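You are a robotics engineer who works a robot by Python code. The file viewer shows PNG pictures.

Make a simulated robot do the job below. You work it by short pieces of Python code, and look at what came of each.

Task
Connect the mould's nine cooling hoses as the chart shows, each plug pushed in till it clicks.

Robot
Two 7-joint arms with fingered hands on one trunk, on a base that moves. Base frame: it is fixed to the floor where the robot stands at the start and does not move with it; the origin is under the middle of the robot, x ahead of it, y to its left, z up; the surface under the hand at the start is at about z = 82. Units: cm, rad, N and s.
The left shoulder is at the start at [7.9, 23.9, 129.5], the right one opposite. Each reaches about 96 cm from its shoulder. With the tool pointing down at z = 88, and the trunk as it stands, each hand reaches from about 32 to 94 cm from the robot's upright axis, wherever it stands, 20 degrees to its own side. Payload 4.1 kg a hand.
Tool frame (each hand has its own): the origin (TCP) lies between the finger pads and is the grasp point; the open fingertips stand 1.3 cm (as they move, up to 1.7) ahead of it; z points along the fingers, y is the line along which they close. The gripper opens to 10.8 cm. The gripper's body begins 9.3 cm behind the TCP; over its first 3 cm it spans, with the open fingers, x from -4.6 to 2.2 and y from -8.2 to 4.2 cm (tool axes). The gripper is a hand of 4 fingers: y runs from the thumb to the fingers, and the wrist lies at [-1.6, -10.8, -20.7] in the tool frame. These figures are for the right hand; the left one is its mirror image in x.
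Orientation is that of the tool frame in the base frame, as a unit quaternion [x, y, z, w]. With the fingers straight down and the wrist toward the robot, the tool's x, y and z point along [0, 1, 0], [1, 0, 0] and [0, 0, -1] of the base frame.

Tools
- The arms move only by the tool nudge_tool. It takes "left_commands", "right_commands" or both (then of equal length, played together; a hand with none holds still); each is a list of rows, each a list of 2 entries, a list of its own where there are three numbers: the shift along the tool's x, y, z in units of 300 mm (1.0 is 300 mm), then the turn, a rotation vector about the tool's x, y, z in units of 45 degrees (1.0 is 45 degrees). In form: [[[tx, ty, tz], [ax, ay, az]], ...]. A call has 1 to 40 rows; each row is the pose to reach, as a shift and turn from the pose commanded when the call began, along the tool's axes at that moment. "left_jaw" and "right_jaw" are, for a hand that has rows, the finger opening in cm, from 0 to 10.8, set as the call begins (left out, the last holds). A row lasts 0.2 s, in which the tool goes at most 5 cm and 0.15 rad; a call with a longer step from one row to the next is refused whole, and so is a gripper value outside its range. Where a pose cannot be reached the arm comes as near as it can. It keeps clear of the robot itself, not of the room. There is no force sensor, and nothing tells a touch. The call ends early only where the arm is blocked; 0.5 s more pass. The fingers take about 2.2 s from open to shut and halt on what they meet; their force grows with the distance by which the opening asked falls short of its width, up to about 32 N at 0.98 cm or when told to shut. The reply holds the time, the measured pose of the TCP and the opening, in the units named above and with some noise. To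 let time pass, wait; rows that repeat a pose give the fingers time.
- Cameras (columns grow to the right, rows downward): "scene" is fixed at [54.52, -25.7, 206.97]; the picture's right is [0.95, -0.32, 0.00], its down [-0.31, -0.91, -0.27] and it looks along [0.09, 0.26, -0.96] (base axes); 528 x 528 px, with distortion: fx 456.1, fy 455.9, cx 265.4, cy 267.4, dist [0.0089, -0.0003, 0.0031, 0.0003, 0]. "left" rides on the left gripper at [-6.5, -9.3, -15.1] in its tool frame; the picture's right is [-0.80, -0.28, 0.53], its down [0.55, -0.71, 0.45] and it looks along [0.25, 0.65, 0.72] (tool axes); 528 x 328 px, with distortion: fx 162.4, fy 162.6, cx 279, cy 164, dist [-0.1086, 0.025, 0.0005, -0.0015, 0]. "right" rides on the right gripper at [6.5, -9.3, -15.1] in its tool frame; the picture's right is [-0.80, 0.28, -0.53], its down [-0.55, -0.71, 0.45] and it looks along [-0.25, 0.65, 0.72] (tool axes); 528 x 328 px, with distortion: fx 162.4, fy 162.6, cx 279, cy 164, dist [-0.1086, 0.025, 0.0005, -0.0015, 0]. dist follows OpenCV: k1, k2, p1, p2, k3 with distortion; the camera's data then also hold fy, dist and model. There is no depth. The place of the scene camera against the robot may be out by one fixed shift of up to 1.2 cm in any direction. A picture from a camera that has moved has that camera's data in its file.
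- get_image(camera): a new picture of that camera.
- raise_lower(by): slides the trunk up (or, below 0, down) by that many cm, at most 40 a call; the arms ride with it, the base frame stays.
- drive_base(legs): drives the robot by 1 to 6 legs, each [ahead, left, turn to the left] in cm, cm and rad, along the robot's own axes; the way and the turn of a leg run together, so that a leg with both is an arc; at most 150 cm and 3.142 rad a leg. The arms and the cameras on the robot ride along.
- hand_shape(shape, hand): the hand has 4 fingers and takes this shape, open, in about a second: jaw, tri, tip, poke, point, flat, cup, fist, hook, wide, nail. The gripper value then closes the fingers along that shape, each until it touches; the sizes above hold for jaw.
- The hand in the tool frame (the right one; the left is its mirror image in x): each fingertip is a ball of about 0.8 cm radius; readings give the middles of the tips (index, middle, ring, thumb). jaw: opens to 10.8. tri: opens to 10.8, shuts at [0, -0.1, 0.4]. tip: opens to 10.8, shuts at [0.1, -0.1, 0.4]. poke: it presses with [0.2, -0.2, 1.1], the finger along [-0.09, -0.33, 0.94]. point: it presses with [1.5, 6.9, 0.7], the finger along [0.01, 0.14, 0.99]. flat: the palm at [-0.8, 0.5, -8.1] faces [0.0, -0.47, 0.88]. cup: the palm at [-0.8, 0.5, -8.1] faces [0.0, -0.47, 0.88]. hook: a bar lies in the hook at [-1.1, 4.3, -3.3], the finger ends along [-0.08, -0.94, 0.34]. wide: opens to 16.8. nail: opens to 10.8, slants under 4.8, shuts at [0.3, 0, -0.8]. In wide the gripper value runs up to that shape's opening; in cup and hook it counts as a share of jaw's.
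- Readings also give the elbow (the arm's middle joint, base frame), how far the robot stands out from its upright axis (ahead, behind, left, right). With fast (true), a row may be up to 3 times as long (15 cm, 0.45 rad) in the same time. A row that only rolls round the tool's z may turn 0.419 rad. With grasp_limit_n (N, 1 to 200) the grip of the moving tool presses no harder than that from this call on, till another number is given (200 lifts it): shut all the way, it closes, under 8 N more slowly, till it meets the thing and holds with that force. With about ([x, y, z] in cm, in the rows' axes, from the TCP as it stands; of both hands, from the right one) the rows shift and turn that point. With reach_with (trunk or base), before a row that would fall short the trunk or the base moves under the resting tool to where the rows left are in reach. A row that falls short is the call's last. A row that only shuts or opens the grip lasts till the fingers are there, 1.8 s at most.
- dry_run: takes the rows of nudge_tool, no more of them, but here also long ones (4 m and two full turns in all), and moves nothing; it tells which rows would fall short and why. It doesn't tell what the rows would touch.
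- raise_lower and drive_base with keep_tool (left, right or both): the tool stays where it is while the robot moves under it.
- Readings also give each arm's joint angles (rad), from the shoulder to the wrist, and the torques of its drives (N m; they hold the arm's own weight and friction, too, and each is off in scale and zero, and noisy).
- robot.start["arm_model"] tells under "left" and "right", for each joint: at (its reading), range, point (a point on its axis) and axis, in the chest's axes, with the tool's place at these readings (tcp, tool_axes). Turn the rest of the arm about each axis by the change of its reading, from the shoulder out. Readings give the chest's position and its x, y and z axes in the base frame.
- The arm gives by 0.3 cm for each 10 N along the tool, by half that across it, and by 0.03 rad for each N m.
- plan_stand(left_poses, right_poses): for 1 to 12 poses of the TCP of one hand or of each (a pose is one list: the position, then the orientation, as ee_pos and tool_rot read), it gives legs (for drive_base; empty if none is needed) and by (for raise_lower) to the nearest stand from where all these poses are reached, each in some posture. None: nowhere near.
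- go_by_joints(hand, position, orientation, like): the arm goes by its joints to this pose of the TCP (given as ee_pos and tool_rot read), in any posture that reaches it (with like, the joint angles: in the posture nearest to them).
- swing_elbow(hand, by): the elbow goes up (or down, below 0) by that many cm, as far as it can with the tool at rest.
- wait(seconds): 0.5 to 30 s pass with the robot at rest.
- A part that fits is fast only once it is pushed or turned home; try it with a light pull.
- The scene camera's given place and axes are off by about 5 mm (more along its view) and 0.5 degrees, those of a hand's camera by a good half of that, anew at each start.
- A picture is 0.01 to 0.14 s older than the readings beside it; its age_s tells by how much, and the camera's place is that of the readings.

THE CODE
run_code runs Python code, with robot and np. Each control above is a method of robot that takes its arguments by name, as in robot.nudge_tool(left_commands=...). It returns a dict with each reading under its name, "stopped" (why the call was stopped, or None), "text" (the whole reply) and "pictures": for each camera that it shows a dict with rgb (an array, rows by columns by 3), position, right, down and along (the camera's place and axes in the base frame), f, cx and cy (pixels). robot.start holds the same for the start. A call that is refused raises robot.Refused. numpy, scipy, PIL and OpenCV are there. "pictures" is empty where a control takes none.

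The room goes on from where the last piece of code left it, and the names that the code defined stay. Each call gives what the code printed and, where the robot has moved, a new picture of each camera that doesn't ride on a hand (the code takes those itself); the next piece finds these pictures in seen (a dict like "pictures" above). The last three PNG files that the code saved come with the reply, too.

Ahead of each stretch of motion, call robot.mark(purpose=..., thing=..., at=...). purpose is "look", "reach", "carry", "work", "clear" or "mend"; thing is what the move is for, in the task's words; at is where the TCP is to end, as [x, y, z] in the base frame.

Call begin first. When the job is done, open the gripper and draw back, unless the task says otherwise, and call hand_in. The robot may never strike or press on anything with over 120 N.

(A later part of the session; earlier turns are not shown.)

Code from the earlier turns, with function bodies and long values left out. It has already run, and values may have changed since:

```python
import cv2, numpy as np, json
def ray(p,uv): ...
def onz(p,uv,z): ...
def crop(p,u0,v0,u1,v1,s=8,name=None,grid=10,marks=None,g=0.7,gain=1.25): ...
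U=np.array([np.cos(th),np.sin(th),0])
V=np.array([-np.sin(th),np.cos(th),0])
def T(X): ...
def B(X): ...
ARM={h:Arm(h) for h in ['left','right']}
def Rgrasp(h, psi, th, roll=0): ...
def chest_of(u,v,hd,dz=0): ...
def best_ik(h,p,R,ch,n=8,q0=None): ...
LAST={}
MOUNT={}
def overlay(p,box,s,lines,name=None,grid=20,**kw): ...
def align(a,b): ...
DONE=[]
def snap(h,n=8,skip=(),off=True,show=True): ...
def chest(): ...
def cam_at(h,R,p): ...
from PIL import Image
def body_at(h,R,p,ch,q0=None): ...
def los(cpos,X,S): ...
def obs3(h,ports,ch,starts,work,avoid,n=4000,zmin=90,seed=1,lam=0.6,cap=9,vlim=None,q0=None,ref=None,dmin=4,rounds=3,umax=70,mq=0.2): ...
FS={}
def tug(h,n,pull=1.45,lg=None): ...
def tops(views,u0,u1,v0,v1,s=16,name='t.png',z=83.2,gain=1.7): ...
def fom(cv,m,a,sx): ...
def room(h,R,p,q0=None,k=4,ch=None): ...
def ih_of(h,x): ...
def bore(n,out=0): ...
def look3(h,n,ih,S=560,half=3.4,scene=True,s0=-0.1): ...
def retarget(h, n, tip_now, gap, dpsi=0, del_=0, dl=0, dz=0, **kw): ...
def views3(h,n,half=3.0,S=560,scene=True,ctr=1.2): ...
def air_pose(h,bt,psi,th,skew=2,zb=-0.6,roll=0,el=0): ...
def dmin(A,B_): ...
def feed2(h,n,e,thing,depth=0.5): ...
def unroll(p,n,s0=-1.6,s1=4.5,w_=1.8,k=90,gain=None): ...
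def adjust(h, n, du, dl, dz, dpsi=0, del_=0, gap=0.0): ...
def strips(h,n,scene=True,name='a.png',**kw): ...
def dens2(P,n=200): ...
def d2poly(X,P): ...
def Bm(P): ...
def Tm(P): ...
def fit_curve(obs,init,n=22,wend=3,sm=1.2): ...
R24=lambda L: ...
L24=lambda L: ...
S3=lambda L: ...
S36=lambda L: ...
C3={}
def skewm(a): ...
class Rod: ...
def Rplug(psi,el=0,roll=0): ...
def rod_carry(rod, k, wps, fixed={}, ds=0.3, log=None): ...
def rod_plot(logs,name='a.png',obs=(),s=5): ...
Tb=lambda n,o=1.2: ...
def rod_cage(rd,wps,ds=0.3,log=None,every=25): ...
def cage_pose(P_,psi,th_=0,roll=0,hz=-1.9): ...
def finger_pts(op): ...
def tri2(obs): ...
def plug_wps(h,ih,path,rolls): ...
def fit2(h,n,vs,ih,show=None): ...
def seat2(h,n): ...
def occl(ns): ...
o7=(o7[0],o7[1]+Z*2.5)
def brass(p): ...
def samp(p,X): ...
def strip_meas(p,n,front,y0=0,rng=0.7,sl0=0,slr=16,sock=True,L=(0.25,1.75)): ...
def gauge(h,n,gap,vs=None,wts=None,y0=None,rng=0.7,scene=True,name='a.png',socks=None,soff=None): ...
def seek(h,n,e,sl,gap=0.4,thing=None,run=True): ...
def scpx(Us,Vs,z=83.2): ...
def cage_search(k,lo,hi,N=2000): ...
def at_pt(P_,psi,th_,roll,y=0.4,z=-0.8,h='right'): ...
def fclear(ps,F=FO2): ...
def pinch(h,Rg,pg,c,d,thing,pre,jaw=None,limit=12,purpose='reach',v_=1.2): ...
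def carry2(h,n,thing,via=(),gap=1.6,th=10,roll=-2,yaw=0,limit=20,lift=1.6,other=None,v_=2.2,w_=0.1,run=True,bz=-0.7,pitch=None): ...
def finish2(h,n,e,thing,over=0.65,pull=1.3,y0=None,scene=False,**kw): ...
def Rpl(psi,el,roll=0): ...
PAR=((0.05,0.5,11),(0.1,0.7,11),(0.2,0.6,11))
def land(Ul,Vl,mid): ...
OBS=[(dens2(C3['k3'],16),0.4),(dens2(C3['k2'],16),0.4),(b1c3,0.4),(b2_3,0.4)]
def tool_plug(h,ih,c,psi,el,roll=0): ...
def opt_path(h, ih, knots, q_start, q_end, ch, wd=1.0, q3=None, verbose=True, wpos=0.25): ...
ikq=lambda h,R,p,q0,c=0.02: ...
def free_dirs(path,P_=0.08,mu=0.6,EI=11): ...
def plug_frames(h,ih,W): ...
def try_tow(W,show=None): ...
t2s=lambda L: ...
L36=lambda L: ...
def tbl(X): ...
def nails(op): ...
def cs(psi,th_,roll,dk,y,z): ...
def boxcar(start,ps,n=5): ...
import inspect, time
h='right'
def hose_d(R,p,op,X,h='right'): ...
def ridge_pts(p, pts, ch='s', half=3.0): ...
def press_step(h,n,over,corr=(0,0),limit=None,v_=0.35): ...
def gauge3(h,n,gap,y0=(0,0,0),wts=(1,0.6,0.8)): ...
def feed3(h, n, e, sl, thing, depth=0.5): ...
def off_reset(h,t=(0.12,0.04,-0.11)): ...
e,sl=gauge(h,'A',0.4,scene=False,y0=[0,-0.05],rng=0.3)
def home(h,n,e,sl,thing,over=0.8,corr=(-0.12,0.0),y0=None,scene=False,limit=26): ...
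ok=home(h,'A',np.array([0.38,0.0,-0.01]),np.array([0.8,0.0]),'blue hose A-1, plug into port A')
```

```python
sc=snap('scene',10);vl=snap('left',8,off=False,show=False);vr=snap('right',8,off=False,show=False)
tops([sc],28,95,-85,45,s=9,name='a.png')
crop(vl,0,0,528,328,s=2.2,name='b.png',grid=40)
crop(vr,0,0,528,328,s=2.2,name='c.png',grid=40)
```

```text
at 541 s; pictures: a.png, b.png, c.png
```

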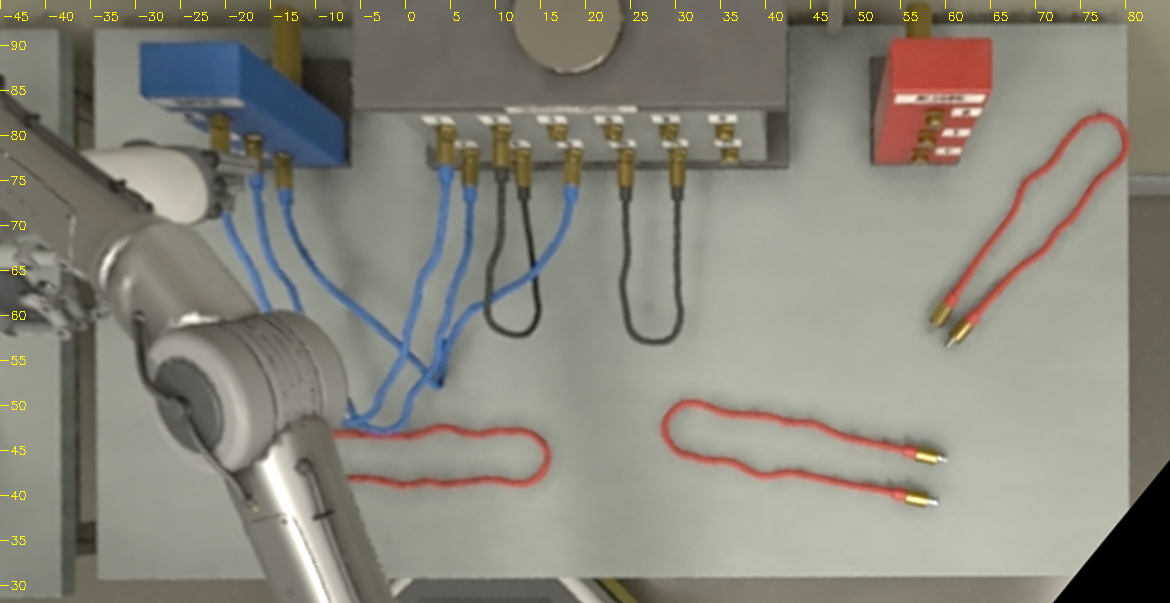

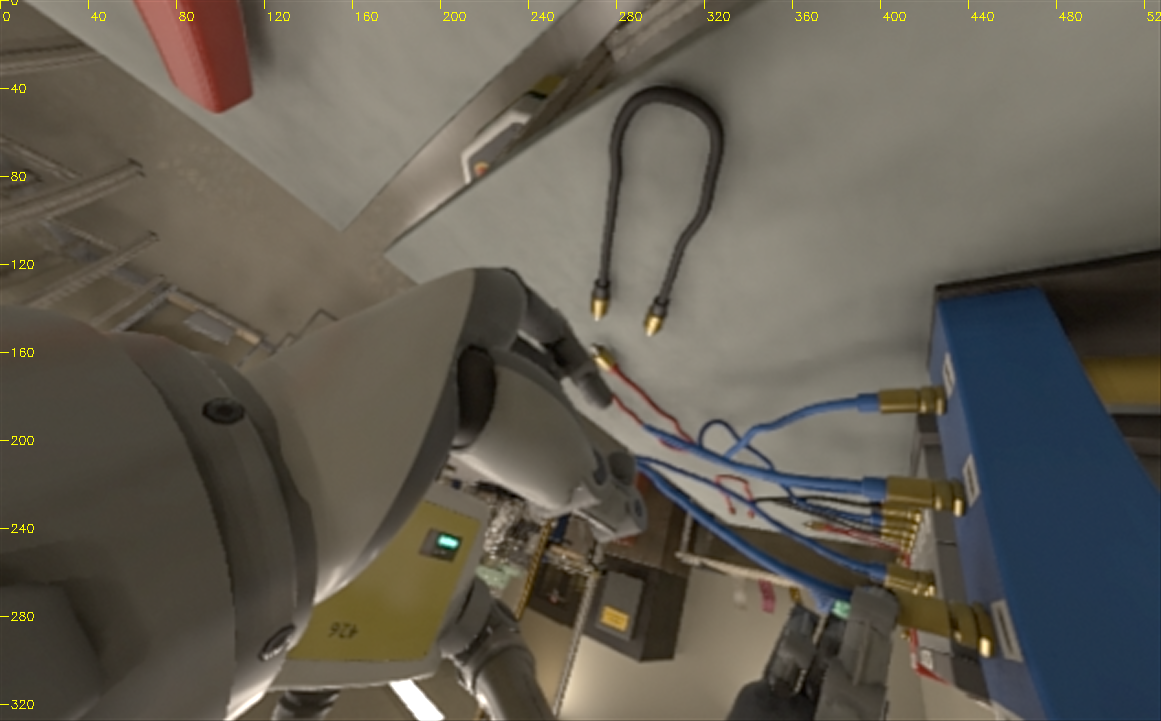

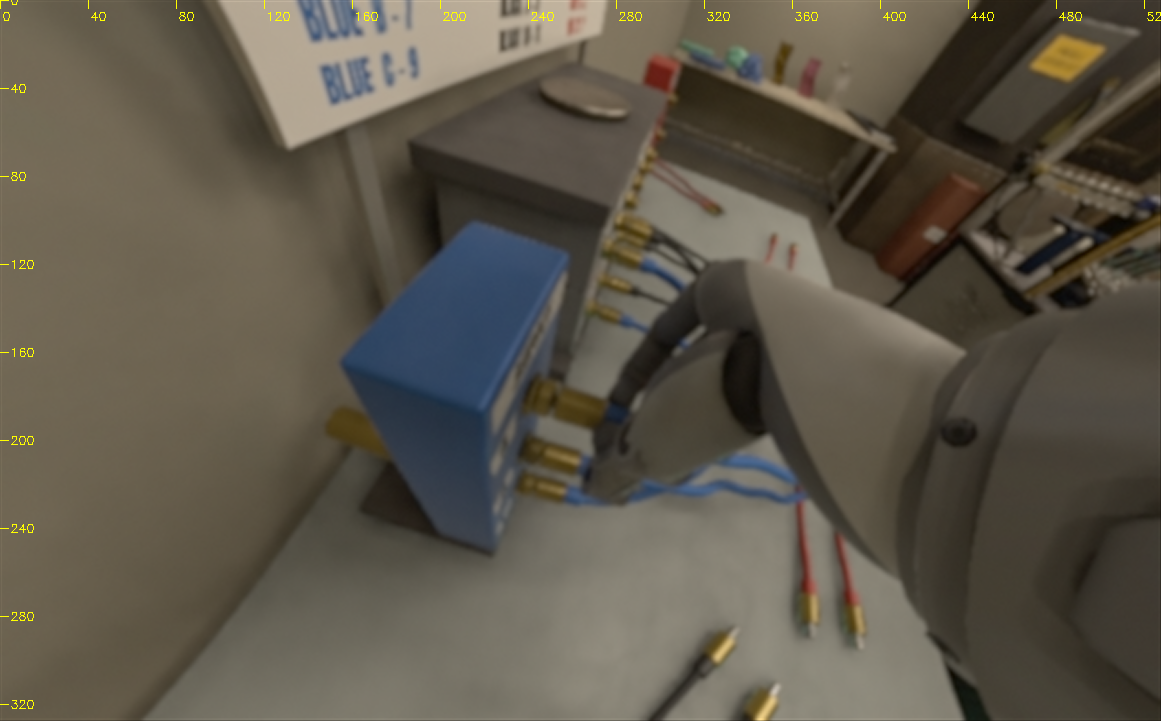

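```python
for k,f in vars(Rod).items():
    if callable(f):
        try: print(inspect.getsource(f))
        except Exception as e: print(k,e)
K1=Tm(onz(vl,np.array([(273,143),(274,128),(277,110),(279,85),(280,62),(287,49),(301,43.5),(317,49),(325,62),(323,80),(321,93),(311,110),(301,137),(297,150)],float),82.85));print(K1.round(1),np.linalg.norm(np.diff(dens2(K1[1:-1]),axis=0),axis=1).sum())
print([np.array(o).shape for o in OBS]);print({k:np.array(C3[k])[::max(1,len(C3[k])//10)].round(1).tolist() for k in ('k2','k3')})
```

```text
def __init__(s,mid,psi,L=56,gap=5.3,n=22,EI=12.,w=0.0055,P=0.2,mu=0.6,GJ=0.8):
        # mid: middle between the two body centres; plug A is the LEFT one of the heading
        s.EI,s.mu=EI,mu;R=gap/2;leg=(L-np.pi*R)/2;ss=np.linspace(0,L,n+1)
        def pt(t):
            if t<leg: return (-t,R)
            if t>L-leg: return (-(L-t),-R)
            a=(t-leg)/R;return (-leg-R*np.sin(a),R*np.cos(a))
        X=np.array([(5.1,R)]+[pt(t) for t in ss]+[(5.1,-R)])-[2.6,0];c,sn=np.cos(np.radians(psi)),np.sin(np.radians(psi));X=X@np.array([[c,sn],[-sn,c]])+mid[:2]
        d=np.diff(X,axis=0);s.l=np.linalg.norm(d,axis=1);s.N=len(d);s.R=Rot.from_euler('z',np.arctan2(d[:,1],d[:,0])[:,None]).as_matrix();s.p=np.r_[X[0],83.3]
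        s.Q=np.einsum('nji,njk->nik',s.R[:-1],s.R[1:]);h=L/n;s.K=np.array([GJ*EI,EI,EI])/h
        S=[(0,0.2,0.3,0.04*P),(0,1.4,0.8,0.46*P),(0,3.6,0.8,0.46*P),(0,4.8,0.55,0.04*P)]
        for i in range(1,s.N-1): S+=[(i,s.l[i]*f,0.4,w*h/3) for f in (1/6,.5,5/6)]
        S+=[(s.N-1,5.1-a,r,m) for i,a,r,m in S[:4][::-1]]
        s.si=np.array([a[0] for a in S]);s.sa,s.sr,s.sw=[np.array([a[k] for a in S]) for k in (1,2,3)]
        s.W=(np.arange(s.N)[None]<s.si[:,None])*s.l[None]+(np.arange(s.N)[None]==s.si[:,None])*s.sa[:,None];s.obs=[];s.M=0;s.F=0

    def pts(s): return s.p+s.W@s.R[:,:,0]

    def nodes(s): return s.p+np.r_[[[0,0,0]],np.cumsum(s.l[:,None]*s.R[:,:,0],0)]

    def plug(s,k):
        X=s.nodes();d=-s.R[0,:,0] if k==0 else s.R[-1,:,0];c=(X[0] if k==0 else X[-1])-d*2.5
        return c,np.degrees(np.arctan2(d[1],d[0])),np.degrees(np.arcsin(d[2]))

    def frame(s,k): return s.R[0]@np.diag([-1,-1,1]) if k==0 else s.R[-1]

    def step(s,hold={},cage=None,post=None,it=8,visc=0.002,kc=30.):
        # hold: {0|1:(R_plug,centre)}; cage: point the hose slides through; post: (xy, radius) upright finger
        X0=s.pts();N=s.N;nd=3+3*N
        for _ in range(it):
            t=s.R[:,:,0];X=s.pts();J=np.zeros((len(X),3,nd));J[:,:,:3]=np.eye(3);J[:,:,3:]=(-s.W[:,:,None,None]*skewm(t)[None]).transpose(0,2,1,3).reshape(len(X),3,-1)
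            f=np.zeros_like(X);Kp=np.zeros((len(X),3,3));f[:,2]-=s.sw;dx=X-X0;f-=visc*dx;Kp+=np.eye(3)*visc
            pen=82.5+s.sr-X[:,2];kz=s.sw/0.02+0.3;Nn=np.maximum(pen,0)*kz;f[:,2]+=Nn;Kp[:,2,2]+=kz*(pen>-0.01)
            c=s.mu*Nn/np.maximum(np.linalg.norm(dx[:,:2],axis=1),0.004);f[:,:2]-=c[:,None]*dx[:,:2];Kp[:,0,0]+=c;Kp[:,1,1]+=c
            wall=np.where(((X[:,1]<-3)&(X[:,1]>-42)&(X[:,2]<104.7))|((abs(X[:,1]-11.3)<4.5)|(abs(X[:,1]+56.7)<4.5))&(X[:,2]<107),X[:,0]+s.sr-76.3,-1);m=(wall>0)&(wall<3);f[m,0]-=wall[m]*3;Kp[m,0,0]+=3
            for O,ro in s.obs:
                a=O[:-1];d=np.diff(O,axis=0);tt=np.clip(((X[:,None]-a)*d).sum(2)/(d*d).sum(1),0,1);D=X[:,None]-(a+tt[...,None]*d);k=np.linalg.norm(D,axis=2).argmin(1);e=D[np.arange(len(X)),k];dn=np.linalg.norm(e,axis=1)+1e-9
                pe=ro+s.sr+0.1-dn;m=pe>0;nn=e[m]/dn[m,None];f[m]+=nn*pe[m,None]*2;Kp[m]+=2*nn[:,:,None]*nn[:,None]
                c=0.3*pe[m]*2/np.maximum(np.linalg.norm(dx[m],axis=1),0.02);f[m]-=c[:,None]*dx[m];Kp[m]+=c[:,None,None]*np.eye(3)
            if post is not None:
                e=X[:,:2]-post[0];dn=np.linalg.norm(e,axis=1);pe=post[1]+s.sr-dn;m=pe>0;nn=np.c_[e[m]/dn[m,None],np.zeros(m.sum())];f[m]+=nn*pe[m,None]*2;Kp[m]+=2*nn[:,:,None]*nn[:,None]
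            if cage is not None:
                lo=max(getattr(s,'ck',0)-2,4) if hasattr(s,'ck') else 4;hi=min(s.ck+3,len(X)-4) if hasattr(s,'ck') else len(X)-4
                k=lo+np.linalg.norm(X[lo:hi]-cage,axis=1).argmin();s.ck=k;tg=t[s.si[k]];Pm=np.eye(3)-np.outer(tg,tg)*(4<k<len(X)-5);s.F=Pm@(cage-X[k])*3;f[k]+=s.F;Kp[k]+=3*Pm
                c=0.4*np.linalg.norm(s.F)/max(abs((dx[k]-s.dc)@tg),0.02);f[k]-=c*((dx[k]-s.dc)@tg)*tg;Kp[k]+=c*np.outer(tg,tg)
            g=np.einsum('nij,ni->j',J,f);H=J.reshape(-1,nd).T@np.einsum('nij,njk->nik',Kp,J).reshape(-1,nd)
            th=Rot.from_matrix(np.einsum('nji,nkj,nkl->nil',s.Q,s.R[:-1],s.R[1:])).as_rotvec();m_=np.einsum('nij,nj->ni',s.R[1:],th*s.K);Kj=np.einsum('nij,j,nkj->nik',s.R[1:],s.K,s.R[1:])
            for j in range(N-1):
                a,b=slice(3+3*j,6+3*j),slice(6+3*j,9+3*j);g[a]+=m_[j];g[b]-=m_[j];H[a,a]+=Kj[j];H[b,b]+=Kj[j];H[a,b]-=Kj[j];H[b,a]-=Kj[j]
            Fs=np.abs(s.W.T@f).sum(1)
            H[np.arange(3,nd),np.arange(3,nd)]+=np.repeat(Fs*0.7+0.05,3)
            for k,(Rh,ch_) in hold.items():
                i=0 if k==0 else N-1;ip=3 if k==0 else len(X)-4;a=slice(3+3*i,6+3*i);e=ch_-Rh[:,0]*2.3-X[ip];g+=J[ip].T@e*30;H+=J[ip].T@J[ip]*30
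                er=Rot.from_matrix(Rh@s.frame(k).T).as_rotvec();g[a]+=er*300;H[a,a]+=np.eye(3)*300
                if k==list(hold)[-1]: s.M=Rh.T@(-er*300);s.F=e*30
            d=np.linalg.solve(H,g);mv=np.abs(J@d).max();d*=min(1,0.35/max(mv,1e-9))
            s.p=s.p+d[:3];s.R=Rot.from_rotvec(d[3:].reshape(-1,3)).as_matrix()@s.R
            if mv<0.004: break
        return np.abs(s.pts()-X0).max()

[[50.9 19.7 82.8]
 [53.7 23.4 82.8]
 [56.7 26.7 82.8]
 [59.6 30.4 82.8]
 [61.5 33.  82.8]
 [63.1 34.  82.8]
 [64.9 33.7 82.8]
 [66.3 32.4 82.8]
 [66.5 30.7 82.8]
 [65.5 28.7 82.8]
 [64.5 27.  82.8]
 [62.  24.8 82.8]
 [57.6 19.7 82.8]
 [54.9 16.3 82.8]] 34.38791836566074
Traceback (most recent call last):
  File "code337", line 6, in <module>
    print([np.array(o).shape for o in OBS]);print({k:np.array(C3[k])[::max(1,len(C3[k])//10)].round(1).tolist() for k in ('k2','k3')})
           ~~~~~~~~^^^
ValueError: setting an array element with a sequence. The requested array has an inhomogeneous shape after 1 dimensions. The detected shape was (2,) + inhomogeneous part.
at 541 s; pictures: none, as the robot has not moved
```

```python
print({k:dens2(C3[k],11).round(1).tolist() for k in ('k2','k3')})
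def plug_obs(n): return (Tm(np.array([bore(n,-1.3),bore(n,3.6)])),0.8)
OB=[(dens2(C3[k],24),0.35) for k in ('k2','k3','b1')]+[plug_obs(n) for n in (2,9,10,11)]
P3=T(bore(3,0));P4=T(bore(4,0));print(P3,P4)
logs=[];t0=time.time()
for mid,psi0 in [((66,-42),0),((64,-46),-20),((60,-44),-45)]:
    for P_,mu_,EI_ in PAR[:2]:
        rd=Rod(np.array(mid,float),psi0,L=34.4,n=16,EI=EI_,P=P_,mu=mu_);rd.obs=OB
        for i in range(5): rd.step()
        c0,_,_=rd.plug(0);log=[]
        out=rod_carry(rd,0,[(c0+[0,0.5,5],psi0,10,0),((67,-32,95),0,8,0),((70,-22,97.4),0,0,0),((71.2,P3[1],97.4),0,0,0),((74.1,P3[1],97.4),0,0,0)],log=log)
        print(mid,psi0,P_,'M',out[1],out[2],'free',[np.round(x,1) for x in rd.plug(1)]);logs.append(log)
print(time.time()-t0);rod_plot(logs,obs=[o[0] for o in OB])
```

```text
{'k2': [[72.2, -14.5, 97.3], [68.7, -14.2, 96.3], [65.7, -13.5, 94.6], [62.4, -12.3, 93.8], [59.0, -12.0, 92.8], [56.9, -13.7, 90.7], [58.1, -15.8, 88.3], [61.6, -15.8, 87.6], [65.1, -15.2, 88.3], [68.7, -15.0, 89.0], [72.2, -14.6, 89.4]], 'k3': [[72.2, -25.4, 89.0], [68.7, -25.7, 88.8], [65.5, -26.2, 87.7], [62.2, -25.3, 86.7], [58.8, -26.0, 86.3], [57.2, -28.4, 85.1], [59.1, -31.3, 84.7], [62.3, -31.0, 85.9], [65.5, -31.0, 87.4], [68.8, -31.0, 88.7], [72.2, -30.8, 89.3]]}
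[ 75.27904153 -19.91556256  97.36692469] [ 75.30581374 -25.40029982  97.36692469]
(66, -42) 0 0.05 M [0.3 1.4 0.4] [ 0.1 -1.1  0.2] free [array([ 64.7, -37. ,  83.8]), np.float64(-63.8), np.float64(-24.7)]
(66, -42) 0 0.1 M [0.2 1.5 0.7] [ 0.1 -1.1  0.4] free [array([ 65.1, -38.5,  83.7]), np.float64(-66.7), np.float64(-21.3)]
(64, -46) -20 0.05 M [0.2 1.4 0.4] [ 0.1 -1.1  0.2] free [array([ 64.5, -37.1,  83.8]), np.float64(-64.8), np.float64(-24.4)]
(64, -46) -20 0.1 M [0.2 1.4 0.6] [ 0.1 -1.1  0.3] free [array([ 63.2, -38.3,  83.7]), np.float64(-74.9), np.float64(-20.3)]
(60, -44) -45 0.05 M [0.2 1.4 0.3] [ 0.1 -1.1  0.1] free [array([ 63. , -36.9,  83.9]), np.float64(-71.0), np.float64(-22.2)]
(60, -44) -45 0.1 M [0.2 1.4 0.5] [ 0.1 -1.1  0.2] free [array([ 60.5, -38.1,  83.6]), np.float64(-86.9), np.float64(-18.0)]
6.535482883453369
at 541 s; pictures: a.png
```

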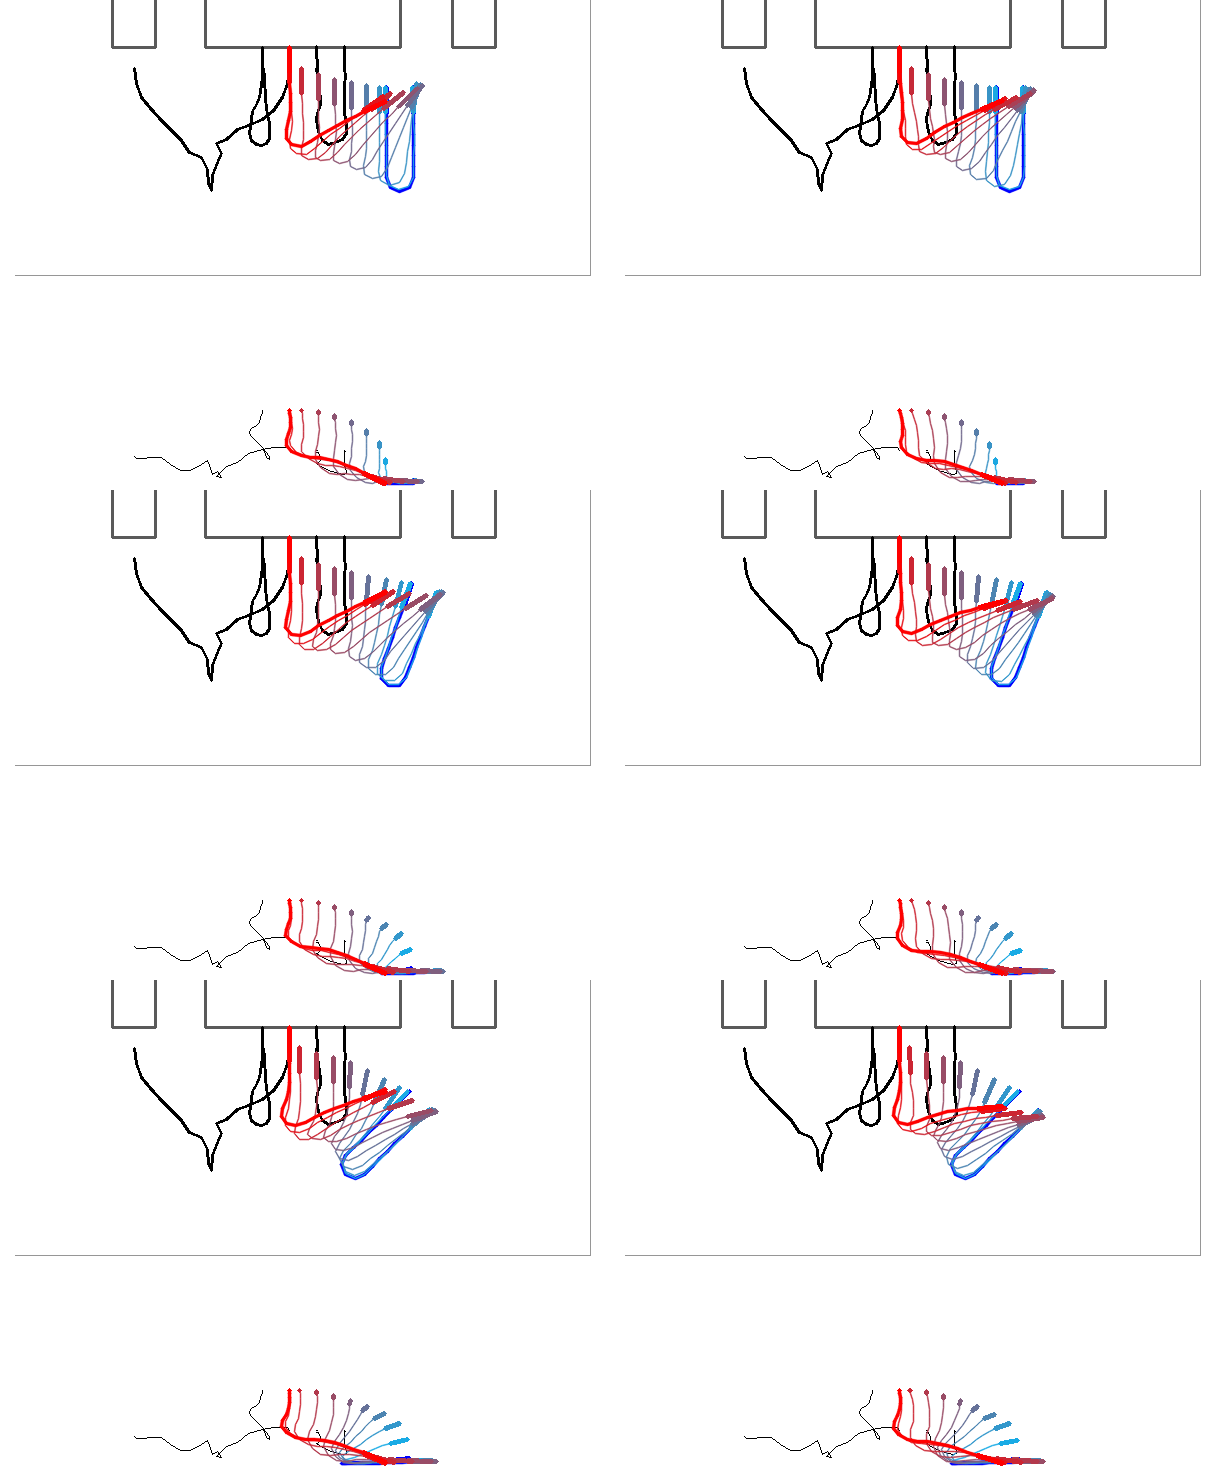

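```python
th=np.arctan2(U[1],U[0]);print(np.degrees(th),T(chest()[0]),LAST['robot x, y, heading'])
def ikP(h,R,p,ch,n=24,k=2):
    o=best_ik(h,p,R,ch,n=n);P_=[(round(float(m),2),q.round(1).tolist()) for m,q in o if q[5]>0][:1];N_=[(round(float(m),2),q.round(1).tolist()) for m,q in o if q[5]<=0][:1];return P_,N_
chn=chest();print('left q',LAST['left_joint angles']);print(ARM['left'].rng.round(2).tolist())
for psi_ in (-43,137):
    print('pick',psi_,ikP('left',Rgrasp('left',psi_,5),B([65.6,33.2,82.8]),chn))
for Vb in (-15,-22,-30):
    chb=chest_of(2.6,Vb,0,dz=-10.8)
    for psi_ in (50,-130): print(Vb,'lay',psi_,ikP('left',Rgrasp('left',psi_,0),B([47.6,-33,85]),chb))
    print(Vb,'pick1',ikP('left',Rgrasp('left',-40,10),B([61,-40.5,83]),chb)[0],'pick2',ikP('left',Rgrasp('left',-80,5),B([61.5,-35.5,84]),chb)[0])
    print(Vb,'3',ikP('left',Rgrasp('left',0,14),B([72,-19.9,96.6]),chb)[0],'4',ikP('left',Rgrasp('left',0,14),B([72,-25.4,96.6]),chb)[0])
```

```text
20.8 [  2.8707828    7.36026536 118.64      ] [-0.17, 7.13, 0.367]
left q [0.979, 1.077, -1.129, 1.356, -0.763, 1.445, -1.005]
[[-1.15, 2.97], [-0.4, 2.57], [-2.57, 2.57], [0.03, 2.51], [-2.86, 2.86], [-2.01, 2.01], [-3.0, 3.0]]
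pick -43 ([(0.64, [1.5, 1.0, -1.8, 1.7, -2.2, 1.3, -1.0])], [(0.45, [1.0, 1.0, -1.5, 2.0, 0.6, -1.6, 2.2])])
pick 137 ([(0.47, [1.3, 0.8, -1.8, 0.8, -0.7, 1.5, 0.9])], [(0.41, [1.2, 0.8, -1.2, 1.2, 2.1, -1.6, -1.8])])
-15 lay 50 ([(0.23, [1.6, -0.2, -1.8, 0.7, -1.0, 1.8, 0.4])], [(0.26, [1.6, -0.1, -1.5, 1.1, 2.1, -1.7, -2.3])])
-15 lay -130 ([(0.57, [1.9, 0.2, -1.9, 1.8, -2.2, 0.8, -1.4])], [(0.49, [1.1, 0.2, -1.4, 2.0, 0.4, -1.4, 1.3])])
-15 pick1 [(0.08, [1.7, -0.3, -1.7, 0.6, -1.9, 1.5, -0.9])] pick2 [(0.45, [1.6, 0.1, -1.6, 1.2, -2.1, 1.3, -1.3])]
-15 3 [(0.32, [1.8, 0.1, -1.9, 0.7, -1.5, 1.7, -0.6])] 4 [(0.28, [1.8, -0.1, -1.9, 0.4, -1.5, 1.7, -0.7])]
-22 lay 50 ([(0.41, [1.7, 0.0, -1.9, 1.1, -0.9, 1.6, 0.4])], [(0.36, [1.6, 0.1, -1.6, 1.4, 2.1, -1.6, -2.3])])
-22 lay -130 ([(0.47, [1.4, 0.5, -1.4, 2.0, -2.4, 1.2, -1.9])], [(0.37, [0.7, 0.2, -1.1, 2.1, 0.3, -1.6, 0.8])])
-22 pick1 [(0.31, [1.7, -0.1, -1.7, 1.0, -1.9, 1.5, -0.7])] pick2 [(0.62, [1.7, 0.2, -1.7, 1.4, -2.1, 1.2, -1.2])]
-22 3 [(0.41, [1.9, 0.3, -1.9, 1.0, -1.5, 1.6, -0.5])] 4 [(0.37, [1.9, 0.1, -1.9, 0.8, -1.4, 1.6, -0.6])]
-30 lay 50 ([(0.48, [1.7, 0.2, -1.9, 1.3, -0.9, 1.5, 0.5])], [])
-30 lay -130 ([(0.39, [1.4, 0.7, -1.5, 2.1, -2.4, 1.1, -1.9])], [(0.24, [0.3, 0.1, -0.8, 2.3, 0.1, -1.8, 0.3])])
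-30 pick1 [(0.51, [1.7, 0.1, -1.8, 1.3, -1.9, 1.5, -0.6])] pick2 [(0.69, [1.7, 0.4, -1.8, 1.6, -2.2, 1.2, -1.1])]
-30 3 [(0.45, [1.9, 0.5, -2.0, 1.2, -1.5, 1.6, -0.5])] 4 [(0.43, [1.9, 0.3, -2.0, 1.1, -1.5, 1.6, -0.5])]
at 541 s; pictures: none, as the robot has not moved
```

```python
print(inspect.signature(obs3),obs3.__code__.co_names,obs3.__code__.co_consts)
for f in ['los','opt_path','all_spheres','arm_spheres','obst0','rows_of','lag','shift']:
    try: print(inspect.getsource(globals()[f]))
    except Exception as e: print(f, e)
print(T(o7[1]),o7[0].round(2))
```

```text
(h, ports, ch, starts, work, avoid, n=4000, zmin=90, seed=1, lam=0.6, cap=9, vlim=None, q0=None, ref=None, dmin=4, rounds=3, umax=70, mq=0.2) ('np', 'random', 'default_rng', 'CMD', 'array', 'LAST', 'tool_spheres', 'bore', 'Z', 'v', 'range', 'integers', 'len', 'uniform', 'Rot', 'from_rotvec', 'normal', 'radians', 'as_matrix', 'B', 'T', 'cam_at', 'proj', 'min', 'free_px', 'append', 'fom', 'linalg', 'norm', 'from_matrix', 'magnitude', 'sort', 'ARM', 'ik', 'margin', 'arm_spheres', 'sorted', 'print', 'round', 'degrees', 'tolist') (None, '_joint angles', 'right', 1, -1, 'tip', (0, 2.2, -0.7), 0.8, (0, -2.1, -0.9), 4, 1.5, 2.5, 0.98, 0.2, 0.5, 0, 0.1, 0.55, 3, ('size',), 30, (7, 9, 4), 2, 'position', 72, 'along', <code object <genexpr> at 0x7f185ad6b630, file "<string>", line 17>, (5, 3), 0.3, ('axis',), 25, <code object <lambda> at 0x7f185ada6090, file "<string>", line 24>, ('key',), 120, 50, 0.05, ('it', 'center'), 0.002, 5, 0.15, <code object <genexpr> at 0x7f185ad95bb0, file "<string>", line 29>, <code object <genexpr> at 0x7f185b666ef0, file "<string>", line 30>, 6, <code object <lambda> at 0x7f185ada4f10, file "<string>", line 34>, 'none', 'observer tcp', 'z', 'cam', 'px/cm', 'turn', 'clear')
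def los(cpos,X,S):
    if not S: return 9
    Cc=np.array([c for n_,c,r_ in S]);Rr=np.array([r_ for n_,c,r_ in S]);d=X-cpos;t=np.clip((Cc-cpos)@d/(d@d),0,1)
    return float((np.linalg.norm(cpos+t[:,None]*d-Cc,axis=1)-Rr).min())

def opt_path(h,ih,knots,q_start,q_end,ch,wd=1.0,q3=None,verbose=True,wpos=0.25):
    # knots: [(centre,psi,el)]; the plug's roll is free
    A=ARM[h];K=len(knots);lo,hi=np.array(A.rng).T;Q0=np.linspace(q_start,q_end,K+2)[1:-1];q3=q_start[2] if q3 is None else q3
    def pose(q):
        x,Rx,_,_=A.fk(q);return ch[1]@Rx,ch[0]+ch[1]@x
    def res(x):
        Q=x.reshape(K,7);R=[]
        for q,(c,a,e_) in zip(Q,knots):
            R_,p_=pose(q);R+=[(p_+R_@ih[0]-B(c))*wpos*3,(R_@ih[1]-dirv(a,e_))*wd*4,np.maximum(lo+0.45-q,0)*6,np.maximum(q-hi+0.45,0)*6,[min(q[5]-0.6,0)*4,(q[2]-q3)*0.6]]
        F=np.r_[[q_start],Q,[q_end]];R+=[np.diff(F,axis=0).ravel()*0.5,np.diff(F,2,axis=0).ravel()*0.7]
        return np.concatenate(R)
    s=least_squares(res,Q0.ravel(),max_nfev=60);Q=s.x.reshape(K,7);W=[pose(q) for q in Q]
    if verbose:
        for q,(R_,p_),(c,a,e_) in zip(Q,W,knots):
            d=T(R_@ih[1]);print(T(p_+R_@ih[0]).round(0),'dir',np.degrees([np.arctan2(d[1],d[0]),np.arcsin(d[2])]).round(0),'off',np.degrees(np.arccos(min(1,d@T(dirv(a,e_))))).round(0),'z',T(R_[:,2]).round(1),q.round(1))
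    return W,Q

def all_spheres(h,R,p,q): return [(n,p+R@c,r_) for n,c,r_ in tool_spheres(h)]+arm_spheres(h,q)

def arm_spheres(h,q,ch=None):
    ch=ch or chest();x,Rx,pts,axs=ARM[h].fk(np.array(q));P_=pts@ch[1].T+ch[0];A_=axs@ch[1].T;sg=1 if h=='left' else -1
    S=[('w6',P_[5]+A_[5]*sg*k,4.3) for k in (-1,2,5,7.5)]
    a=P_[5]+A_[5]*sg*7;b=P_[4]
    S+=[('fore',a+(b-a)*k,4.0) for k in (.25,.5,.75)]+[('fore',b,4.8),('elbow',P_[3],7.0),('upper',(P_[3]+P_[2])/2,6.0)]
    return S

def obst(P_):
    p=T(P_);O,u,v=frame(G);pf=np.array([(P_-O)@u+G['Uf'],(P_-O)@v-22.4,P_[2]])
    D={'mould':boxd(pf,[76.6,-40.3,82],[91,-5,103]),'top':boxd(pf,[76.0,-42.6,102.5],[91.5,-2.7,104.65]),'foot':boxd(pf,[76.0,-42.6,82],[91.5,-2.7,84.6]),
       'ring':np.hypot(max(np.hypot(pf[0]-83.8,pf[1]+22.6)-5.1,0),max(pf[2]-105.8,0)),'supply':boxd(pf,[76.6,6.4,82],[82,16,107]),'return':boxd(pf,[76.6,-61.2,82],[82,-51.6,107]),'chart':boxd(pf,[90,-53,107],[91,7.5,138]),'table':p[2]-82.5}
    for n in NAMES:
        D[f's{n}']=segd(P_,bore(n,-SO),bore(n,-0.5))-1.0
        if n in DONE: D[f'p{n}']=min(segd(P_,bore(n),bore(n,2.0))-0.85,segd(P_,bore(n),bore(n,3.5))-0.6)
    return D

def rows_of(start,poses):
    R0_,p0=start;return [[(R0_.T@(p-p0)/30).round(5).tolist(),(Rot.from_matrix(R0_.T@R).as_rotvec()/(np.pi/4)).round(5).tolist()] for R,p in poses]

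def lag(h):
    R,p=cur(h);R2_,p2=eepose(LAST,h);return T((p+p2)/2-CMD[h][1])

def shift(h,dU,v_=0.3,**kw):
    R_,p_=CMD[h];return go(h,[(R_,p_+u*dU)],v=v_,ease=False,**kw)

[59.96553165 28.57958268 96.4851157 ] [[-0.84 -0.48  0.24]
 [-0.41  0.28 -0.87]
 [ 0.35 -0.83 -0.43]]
at 541 s; pictures: none, as the robot has not moved
```

```python
def mirror(R,p,V0):
    M=np.eye(3)-2*np.outer(V,V);t=T(p);return M@R@np.diag([-1,1,1]),B([t[0],2*V0-t[1],t[2]])
def observer(h,cam,target,px,Rref):
    # tool pose with the camera at cam that shows target at pixel px, nearest in turn to Rref
    q=cam_at(h,Rref,np.zeros(3));d0=ray(q,np.array(px,float)).ravel();d0/=np.linalg.norm(d0);d1=target-cam;d1/=np.linalg.norm(d1)
    R=align(d0,d1)@Rref;return R,cam-R@MOUNT[h][1]
VB=-30.0;chb=chest_of(2.6,VB,0,dz=-10.8);DV=V*(VB-6.8);print(T(chb[0]),T(chest()[0]+DV))
Rm,_=mirror(*o7,0)
works=[body_at('left',Rgrasp('left',a,b_),B(P_),chb,np.array(q_)) for a,b_,P_,q_ in [(-40,10,[61,-40.5,83],[1.7,0.1,-1.8,1.3,-1.9,1.5,-0.6]),(-40,10,[61,-40.5,97],[1.7,0.1,-1.8,1.3,-1.9,1.5,-0.6]),(-80,5,[61.5,-35.5,84],[1.7,0.4,-1.8,1.6,-2.2,1.2,-1.1]),(0,14,[70,-19.9,96.6],[1.9,0.5,-2.0,1.2,-1.5,1.6,-0.5]),(0,14,[70,-25.4,96.6],[1.9,0.3,-2.0,1.1,-1.5,1.6,-0.5]),(50,0,[47.6,-33,85],[1.7,0.2,-1.9,1.3,-0.9,1.5,0.5]),(50,0,[50,-36,110],[1.7,0.2,-1.9,1.3,-0.9,1.5,0.5])]]
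def sep(S1,S2): return round(min(np.linalg.norm(a[1]-b_[1])-a[2]-b_[2] for a in S1 for b_ in S2),1)
qo=np.array([1.0,1.1,-1.2,1.4,-1.0,1.45,-1.0])
for cam in [(71,-68,114),(71,-72,116),(71,-76,117)]:
  for px in [(130,240),(140,280)]:
    Ro,po=observer('right',B(cam),bore(3,2),px,Rm);S=body_at('right',Ro,po,chb,qo);q,e=ARM['right'].ik(chb[1].T@(po-chb[0]),chb[1].T@Ro,qo,it=80,center=0.05)
    print(cam,px,T(po).round(1),q.round(1),round(e,3),room('right',Ro,po,qo,2,chb),[sep(S,w_) for w_ in works],'los',[round(los(B(cam),bore(n,2.5),w_),1) for n,w_ in ((3,works[3]),(4,works[4]))])
```

```text
[  3.15 -29.8  118.6 ] [  2.8707828  -29.43973464 118.64      ]
(71, -68, 114) (130, 240) [ 59.8 -56.4 104. ] [ 1.1  1.3 -1.2  1.4 -0.8  1.6 -1.2] 0.0 (0.41, [(10.5, ('cam', 'return')), (11.8, ('bracket', 'return'))]) [np.float64(5.9), np.float64(7.0), np.float64(15.5), np.float64(21.7), np.float64(16.5), np.float64(11.4), np.float64(18.6)] los [2.0, 2.0]
(71, -68, 114) (140, 280) [ 61.  -57.1 102.1] [ 1.2  1.3 -1.2  1.4 -0.9  1.5 -1.1] 0.0 (0.46, [(10.5, ('cam', 'return')), (11.7, ('bracket', 'return'))]) [np.float64(6.7), np.float64(9.0), np.float64(15.9), np.float64(22.6), np.float64(17.5), np.float64(12.0), np.float64(19.8)] los [2.0, 2.0]
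(71, -72, 116) (130, 240) [ 59.7 -60.5 105.9] [ 1.1  1.3 -1.2  1.3 -0.8  1.7 -1.3] 0.0 (0.32, [(14.0, ('thenar', 'return')), (14.4, ('cam', 'return'))]) [np.float64(10.0), np.float64(9.1), np.float64(19.5), np.float64(25.1), np.float64(19.8), np.float64(15.4), np.float64(21.5)] los [2.0, 2.0]
(71, -72, 116) (140, 280) [ 60.9 -61.3 104. ] [ 1.2  1.3 -1.2  1.3 -0.9  1.6 -1.2] 0.0 (0.38, [(13.0, ('thenar', 'return')), (13.4, ('thumbIP', 'return'))]) [np.float64(10.4), np.float64(10.6), np.float64(19.8), np.float64(25.9), np.float64(20.6), np.float64(15.9), np.float64(22.9)] los [2.0, 2.0]
(71, -76, 117) (130, 240) [ 59.7 -64.5 107. ] [ 1.2  1.4 -1.2  1.2 -0.8  1.7 -1.4] 0.0 (0.24, [(15.4, ('thumbIP', 'return')), (15.5, ('thenar', 'return'))]) [np.float64(13.9), np.float64(12.4), np.float64(23.4), np.float64(28.9), np.float64(23.4), np.float64(19.4), np.float64(23.4)] los [2.0, 2.0]
(71, -76, 117) (140, 280) [ 60.9 -65.2 105.1] [ 1.2  1.4 -1.2  1.2 -0.9  1.7 -1.2] 0.0 (0.31, [(14.1, ('thumbIP', 'return')), (14.5, ('thenar', 'return'))]) [np.float64(14.2), np.float64(13.5), np.float64(23.5), np.float64(29.5), np.float64(24.1), np.float64(19.7), np.float64(25.2)] los [2.0, 2.0]
at 541 s; pictures: none, as the robot has not moved
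```

```python
B3=[(72,11.3,101.3),(64,9,99.5),(56,4.5,95.5),(49,0,91),(46.5,-2.5,89.5),(49,-5,90),(56,-7,92.5),(64,-8.5,96),(72,-8.9,97.4)]
overlay(sc,(150,130,330,310),5,[(Bm(dens2(B3)),(255,255,0))],name='b.png',gain=1.5)
OB2=OB+[(dens2(C3['b2'],24),0.35),(dens2(B3,24),0.35)]
def simk(wps,pars=PAR,show=True):
    logs=[]
    for P_,mu_,EI_ in pars:
        rd=Rod(np.array([54.3,20.2]),-133,L=34.4,n=16,EI=EI_,P=P_,mu=mu_);rd.obs=OB2
        for i in range(5): rd.step()
        log=[];out=rod_carry(rd,0,wps,log=log,ds=0.4)
        dm=[min(np.linalg.norm(dens2(X,60)[:,None]-dens2(O,60)[None],axis=2).min() for O in (B3,C3['b2'],C3['k2'])) for X in log[:-3]]
        print(P_,'M',out[1],out[2],'free',[np.round(x,1) for x in rd.plug(1)],'min dist to blue/2-8',np.round(min(dm),1));logs.append(log)
    if show: rod_plot(logs,obs=[o[0] for o in OB2])
    return logs
wk=[((55.5,18.5,92),-128,8,0),((52,17,106),-105,20,0),((48,10,117),-75,25,0),((50,-10,119),-45,25,0),((57,-30,115),-20,20,0),((61,-39,107),-10,15,0),((64,-36,99),-5,8,0),((69,-25,97.6),0,0,0),((71.2,P3[1],97.4),0,0,0),((74.1,P3[1],97.4),0,0,0)]
logs=simk(wk)
for X in logs[1][::2]: print(X[0].round(0),X[len(X)//2].round(0),X[-2].round(0),X[-1].round(0))
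```

```text
0.05 M [0.3 1.4 0.4] [ 0.1 -1.2  0.1] free [array([ 63. , -36.9,  83.9]), np.float64(-71.3), np.float64(-22.2)] min dist to blue/2-8 5.0
0.1 M [0.4 1.2 0.9] [ 0.2 -0.7 -0.4] free [array([ 51.9, -30.9,  83.6]), np.float64(-117.6), np.float64(-20.7)] min dist to blue/2-8 3.7
0.2 M [0.6 1.3 1. ] [ 0.4 -0.   0.6] free [array([ 48.5, -22.3,  83.7]), np.float64(164.9), np.float64(-22.7)] min dist to blue/2-8 3.1
[55. 17. 84.] [67. 34. 83.] [54. 24. 83.] [51. 20. 83.]
[54. 16. 94.] [68. 31. 86.] [54. 24. 83.] [50. 20. 83.]
[ 52.  15. 103.] [63. 32. 95.] [53. 24. 85.] [50. 20. 83.]
[ 50.  13. 112.] [ 54.  31. 101.] [51. 22. 87.] [50. 20. 82.]
[ 49.   7. 118.] [ 49.  22. 104.] [44. 15. 90.] [43. 14. 85.]
[ 50.  -3. 120.] [ 46.  12. 105.] [43.  4. 91.] [42.  3. 86.]
[ 52. -12. 120.] [ 44.   2. 106.] [43. -7. 91.] [43. -8. 87.]
[ 55. -21. 119.] [ 44.  -8. 105.] [ 45. -17.  91.] [ 46. -19.  86.]
[ 58. -29. 117.] [ 46. -19. 103.] [ 48. -27.  89.] [ 49. -28.  84.]
[ 61. -37. 112.] [ 45. -27. 102.] [ 50. -32.  87.] [ 51. -33.  82.]
[ 65. -39. 104.] [ 44. -39. 100.] [ 50. -36.  86.] [ 51. -33.  82.]
[ 68. -33.  98.] [ 51. -41. 100.] [ 53. -36.  86.] [ 51. -33.  82.]
[ 72. -24.  98.] [ 52. -28. 102.] [ 53. -32.  87.] [ 51. -33.  82.]
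[ 77. -20.  97.] [ 57. -14.  91.] [ 53. -29.  85.] [ 51. -33.  83.]
at 541 s; pictures: b.png, a.png
```

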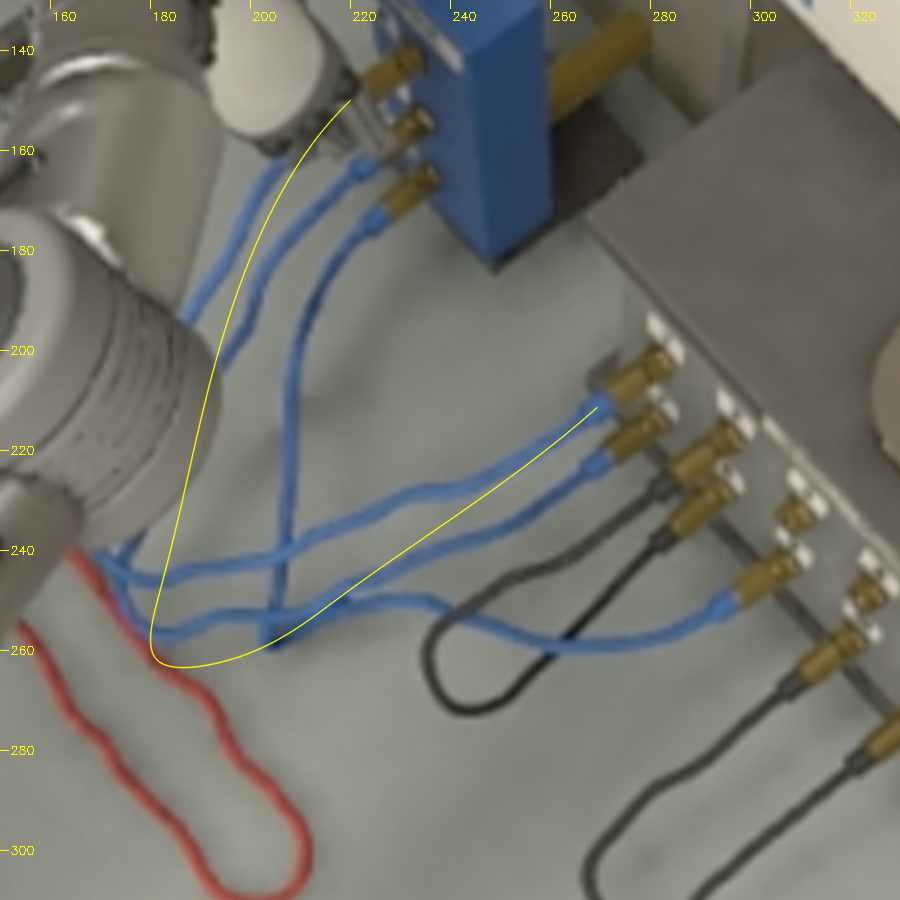

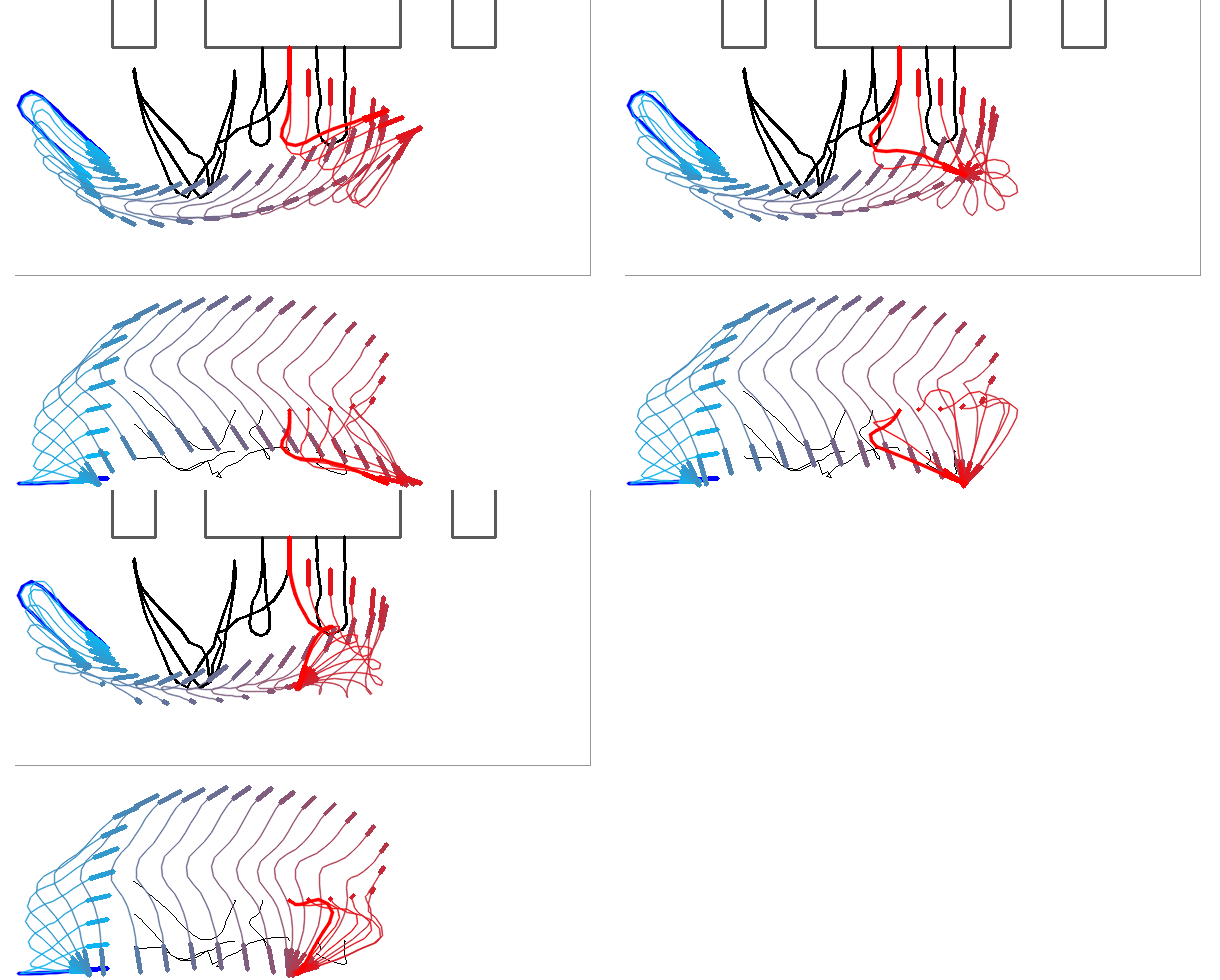

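```python
wk1=[((55.5,18.5,92),-128,8,0),((52,17,106),-105,20,0),((48,10,120),-75,25,0),((49,-10,123),-50,25,0),((57,-32,123),-35,25,0)]
end=[((69,-22.5,97.6),0,0,0),((71.2,P3[1],97.4),0,0,0),((74.1,P3[1],97.4),0,0,0)]
for mid_ in ([((66,-48,120),-30,20,0),((64,-47,112),-30,15,0),((59,-38,104),-25,10,0),((60,-29,99.5),-12,5,0)],):
    logs=simk(wk1+mid_+end)
    for X in logs[1][8::2]: print(X[0].round(0),X[len(X)//2].round(0),X[-2].round(0),X[-1].round(0))
```

```text
0.05 M [0.4 1.3 0.4] [ 0.1 -1.2 -0.1] free [array([ 60.8, -36. ,  84.1]), np.float64(-79.7), np.float64(-20.2)] min dist to blue/2-8 6.5
0.1 M [0.4 1.4 0.6] [ 0.1 -1.1  0.1] free [array([ 58.5, -37.7,  83.6]), np.float64(-94.0), np.float64(-17.8)] min dist to blue/2-8 4.9
0.2 M [0.4 1.5 0.8] [ 0.1 -0.9  0.6] free [array([ 59. , -40.5,  83.5]), np.float64(-95.5), np.float64(-14.6)] min dist to blue/2-8 3.3
[ 49.   9. 120.] [ 50.  24. 106.] [44. 17. 91.] [43. 16. 87.]
[ 49.  -0. 123.] [ 46.  15. 109.] [43.  7. 94.] [42.  6. 90.]
[ 50.  -9. 124.] [ 45.   5. 110.] [43. -3. 95.] [42. -5. 91.]
[ 52. -19. 124.] [ 44.  -5. 110.] [ 44. -14.  95.] [ 44. -15.  91.]
[ 56. -27. 124.] [ 47. -15. 110.] [ 47. -23.  95.] [ 47. -25.  91.]
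[ 60. -36. 124.] [ 50. -24. 110.] [ 51. -32.  95.] [ 51. -34.  91.]
[ 65. -44. 123.] [ 54. -32. 109.] [ 55. -41.  95.] [ 56. -43.  90.]
[ 67. -49. 118.] [ 55. -38. 104.] [ 59. -48.  91.] [ 60. -49.  86.]
[ 64. -46. 109.] [ 50. -37.  97.] [ 57. -47.  86.] [ 59. -49.  83.]
[ 61. -39. 104.] [ 46. -33.  91.] [ 56. -45.  85.] [ 59. -49.  83.]
[ 62. -30. 100.] [ 46. -28.  87.] [ 55. -42.  84.] [ 57. -46.  83.]
[ 70. -24.  98.] [ 52. -24.  87.] [ 56. -40.  84.] [ 57. -44.  83.]
[ 77. -20.  97.] [ 58. -19.  88.] [ 59. -35.  84.] [ 58. -40.  83.]
at 541 s; pictures: a.png
```

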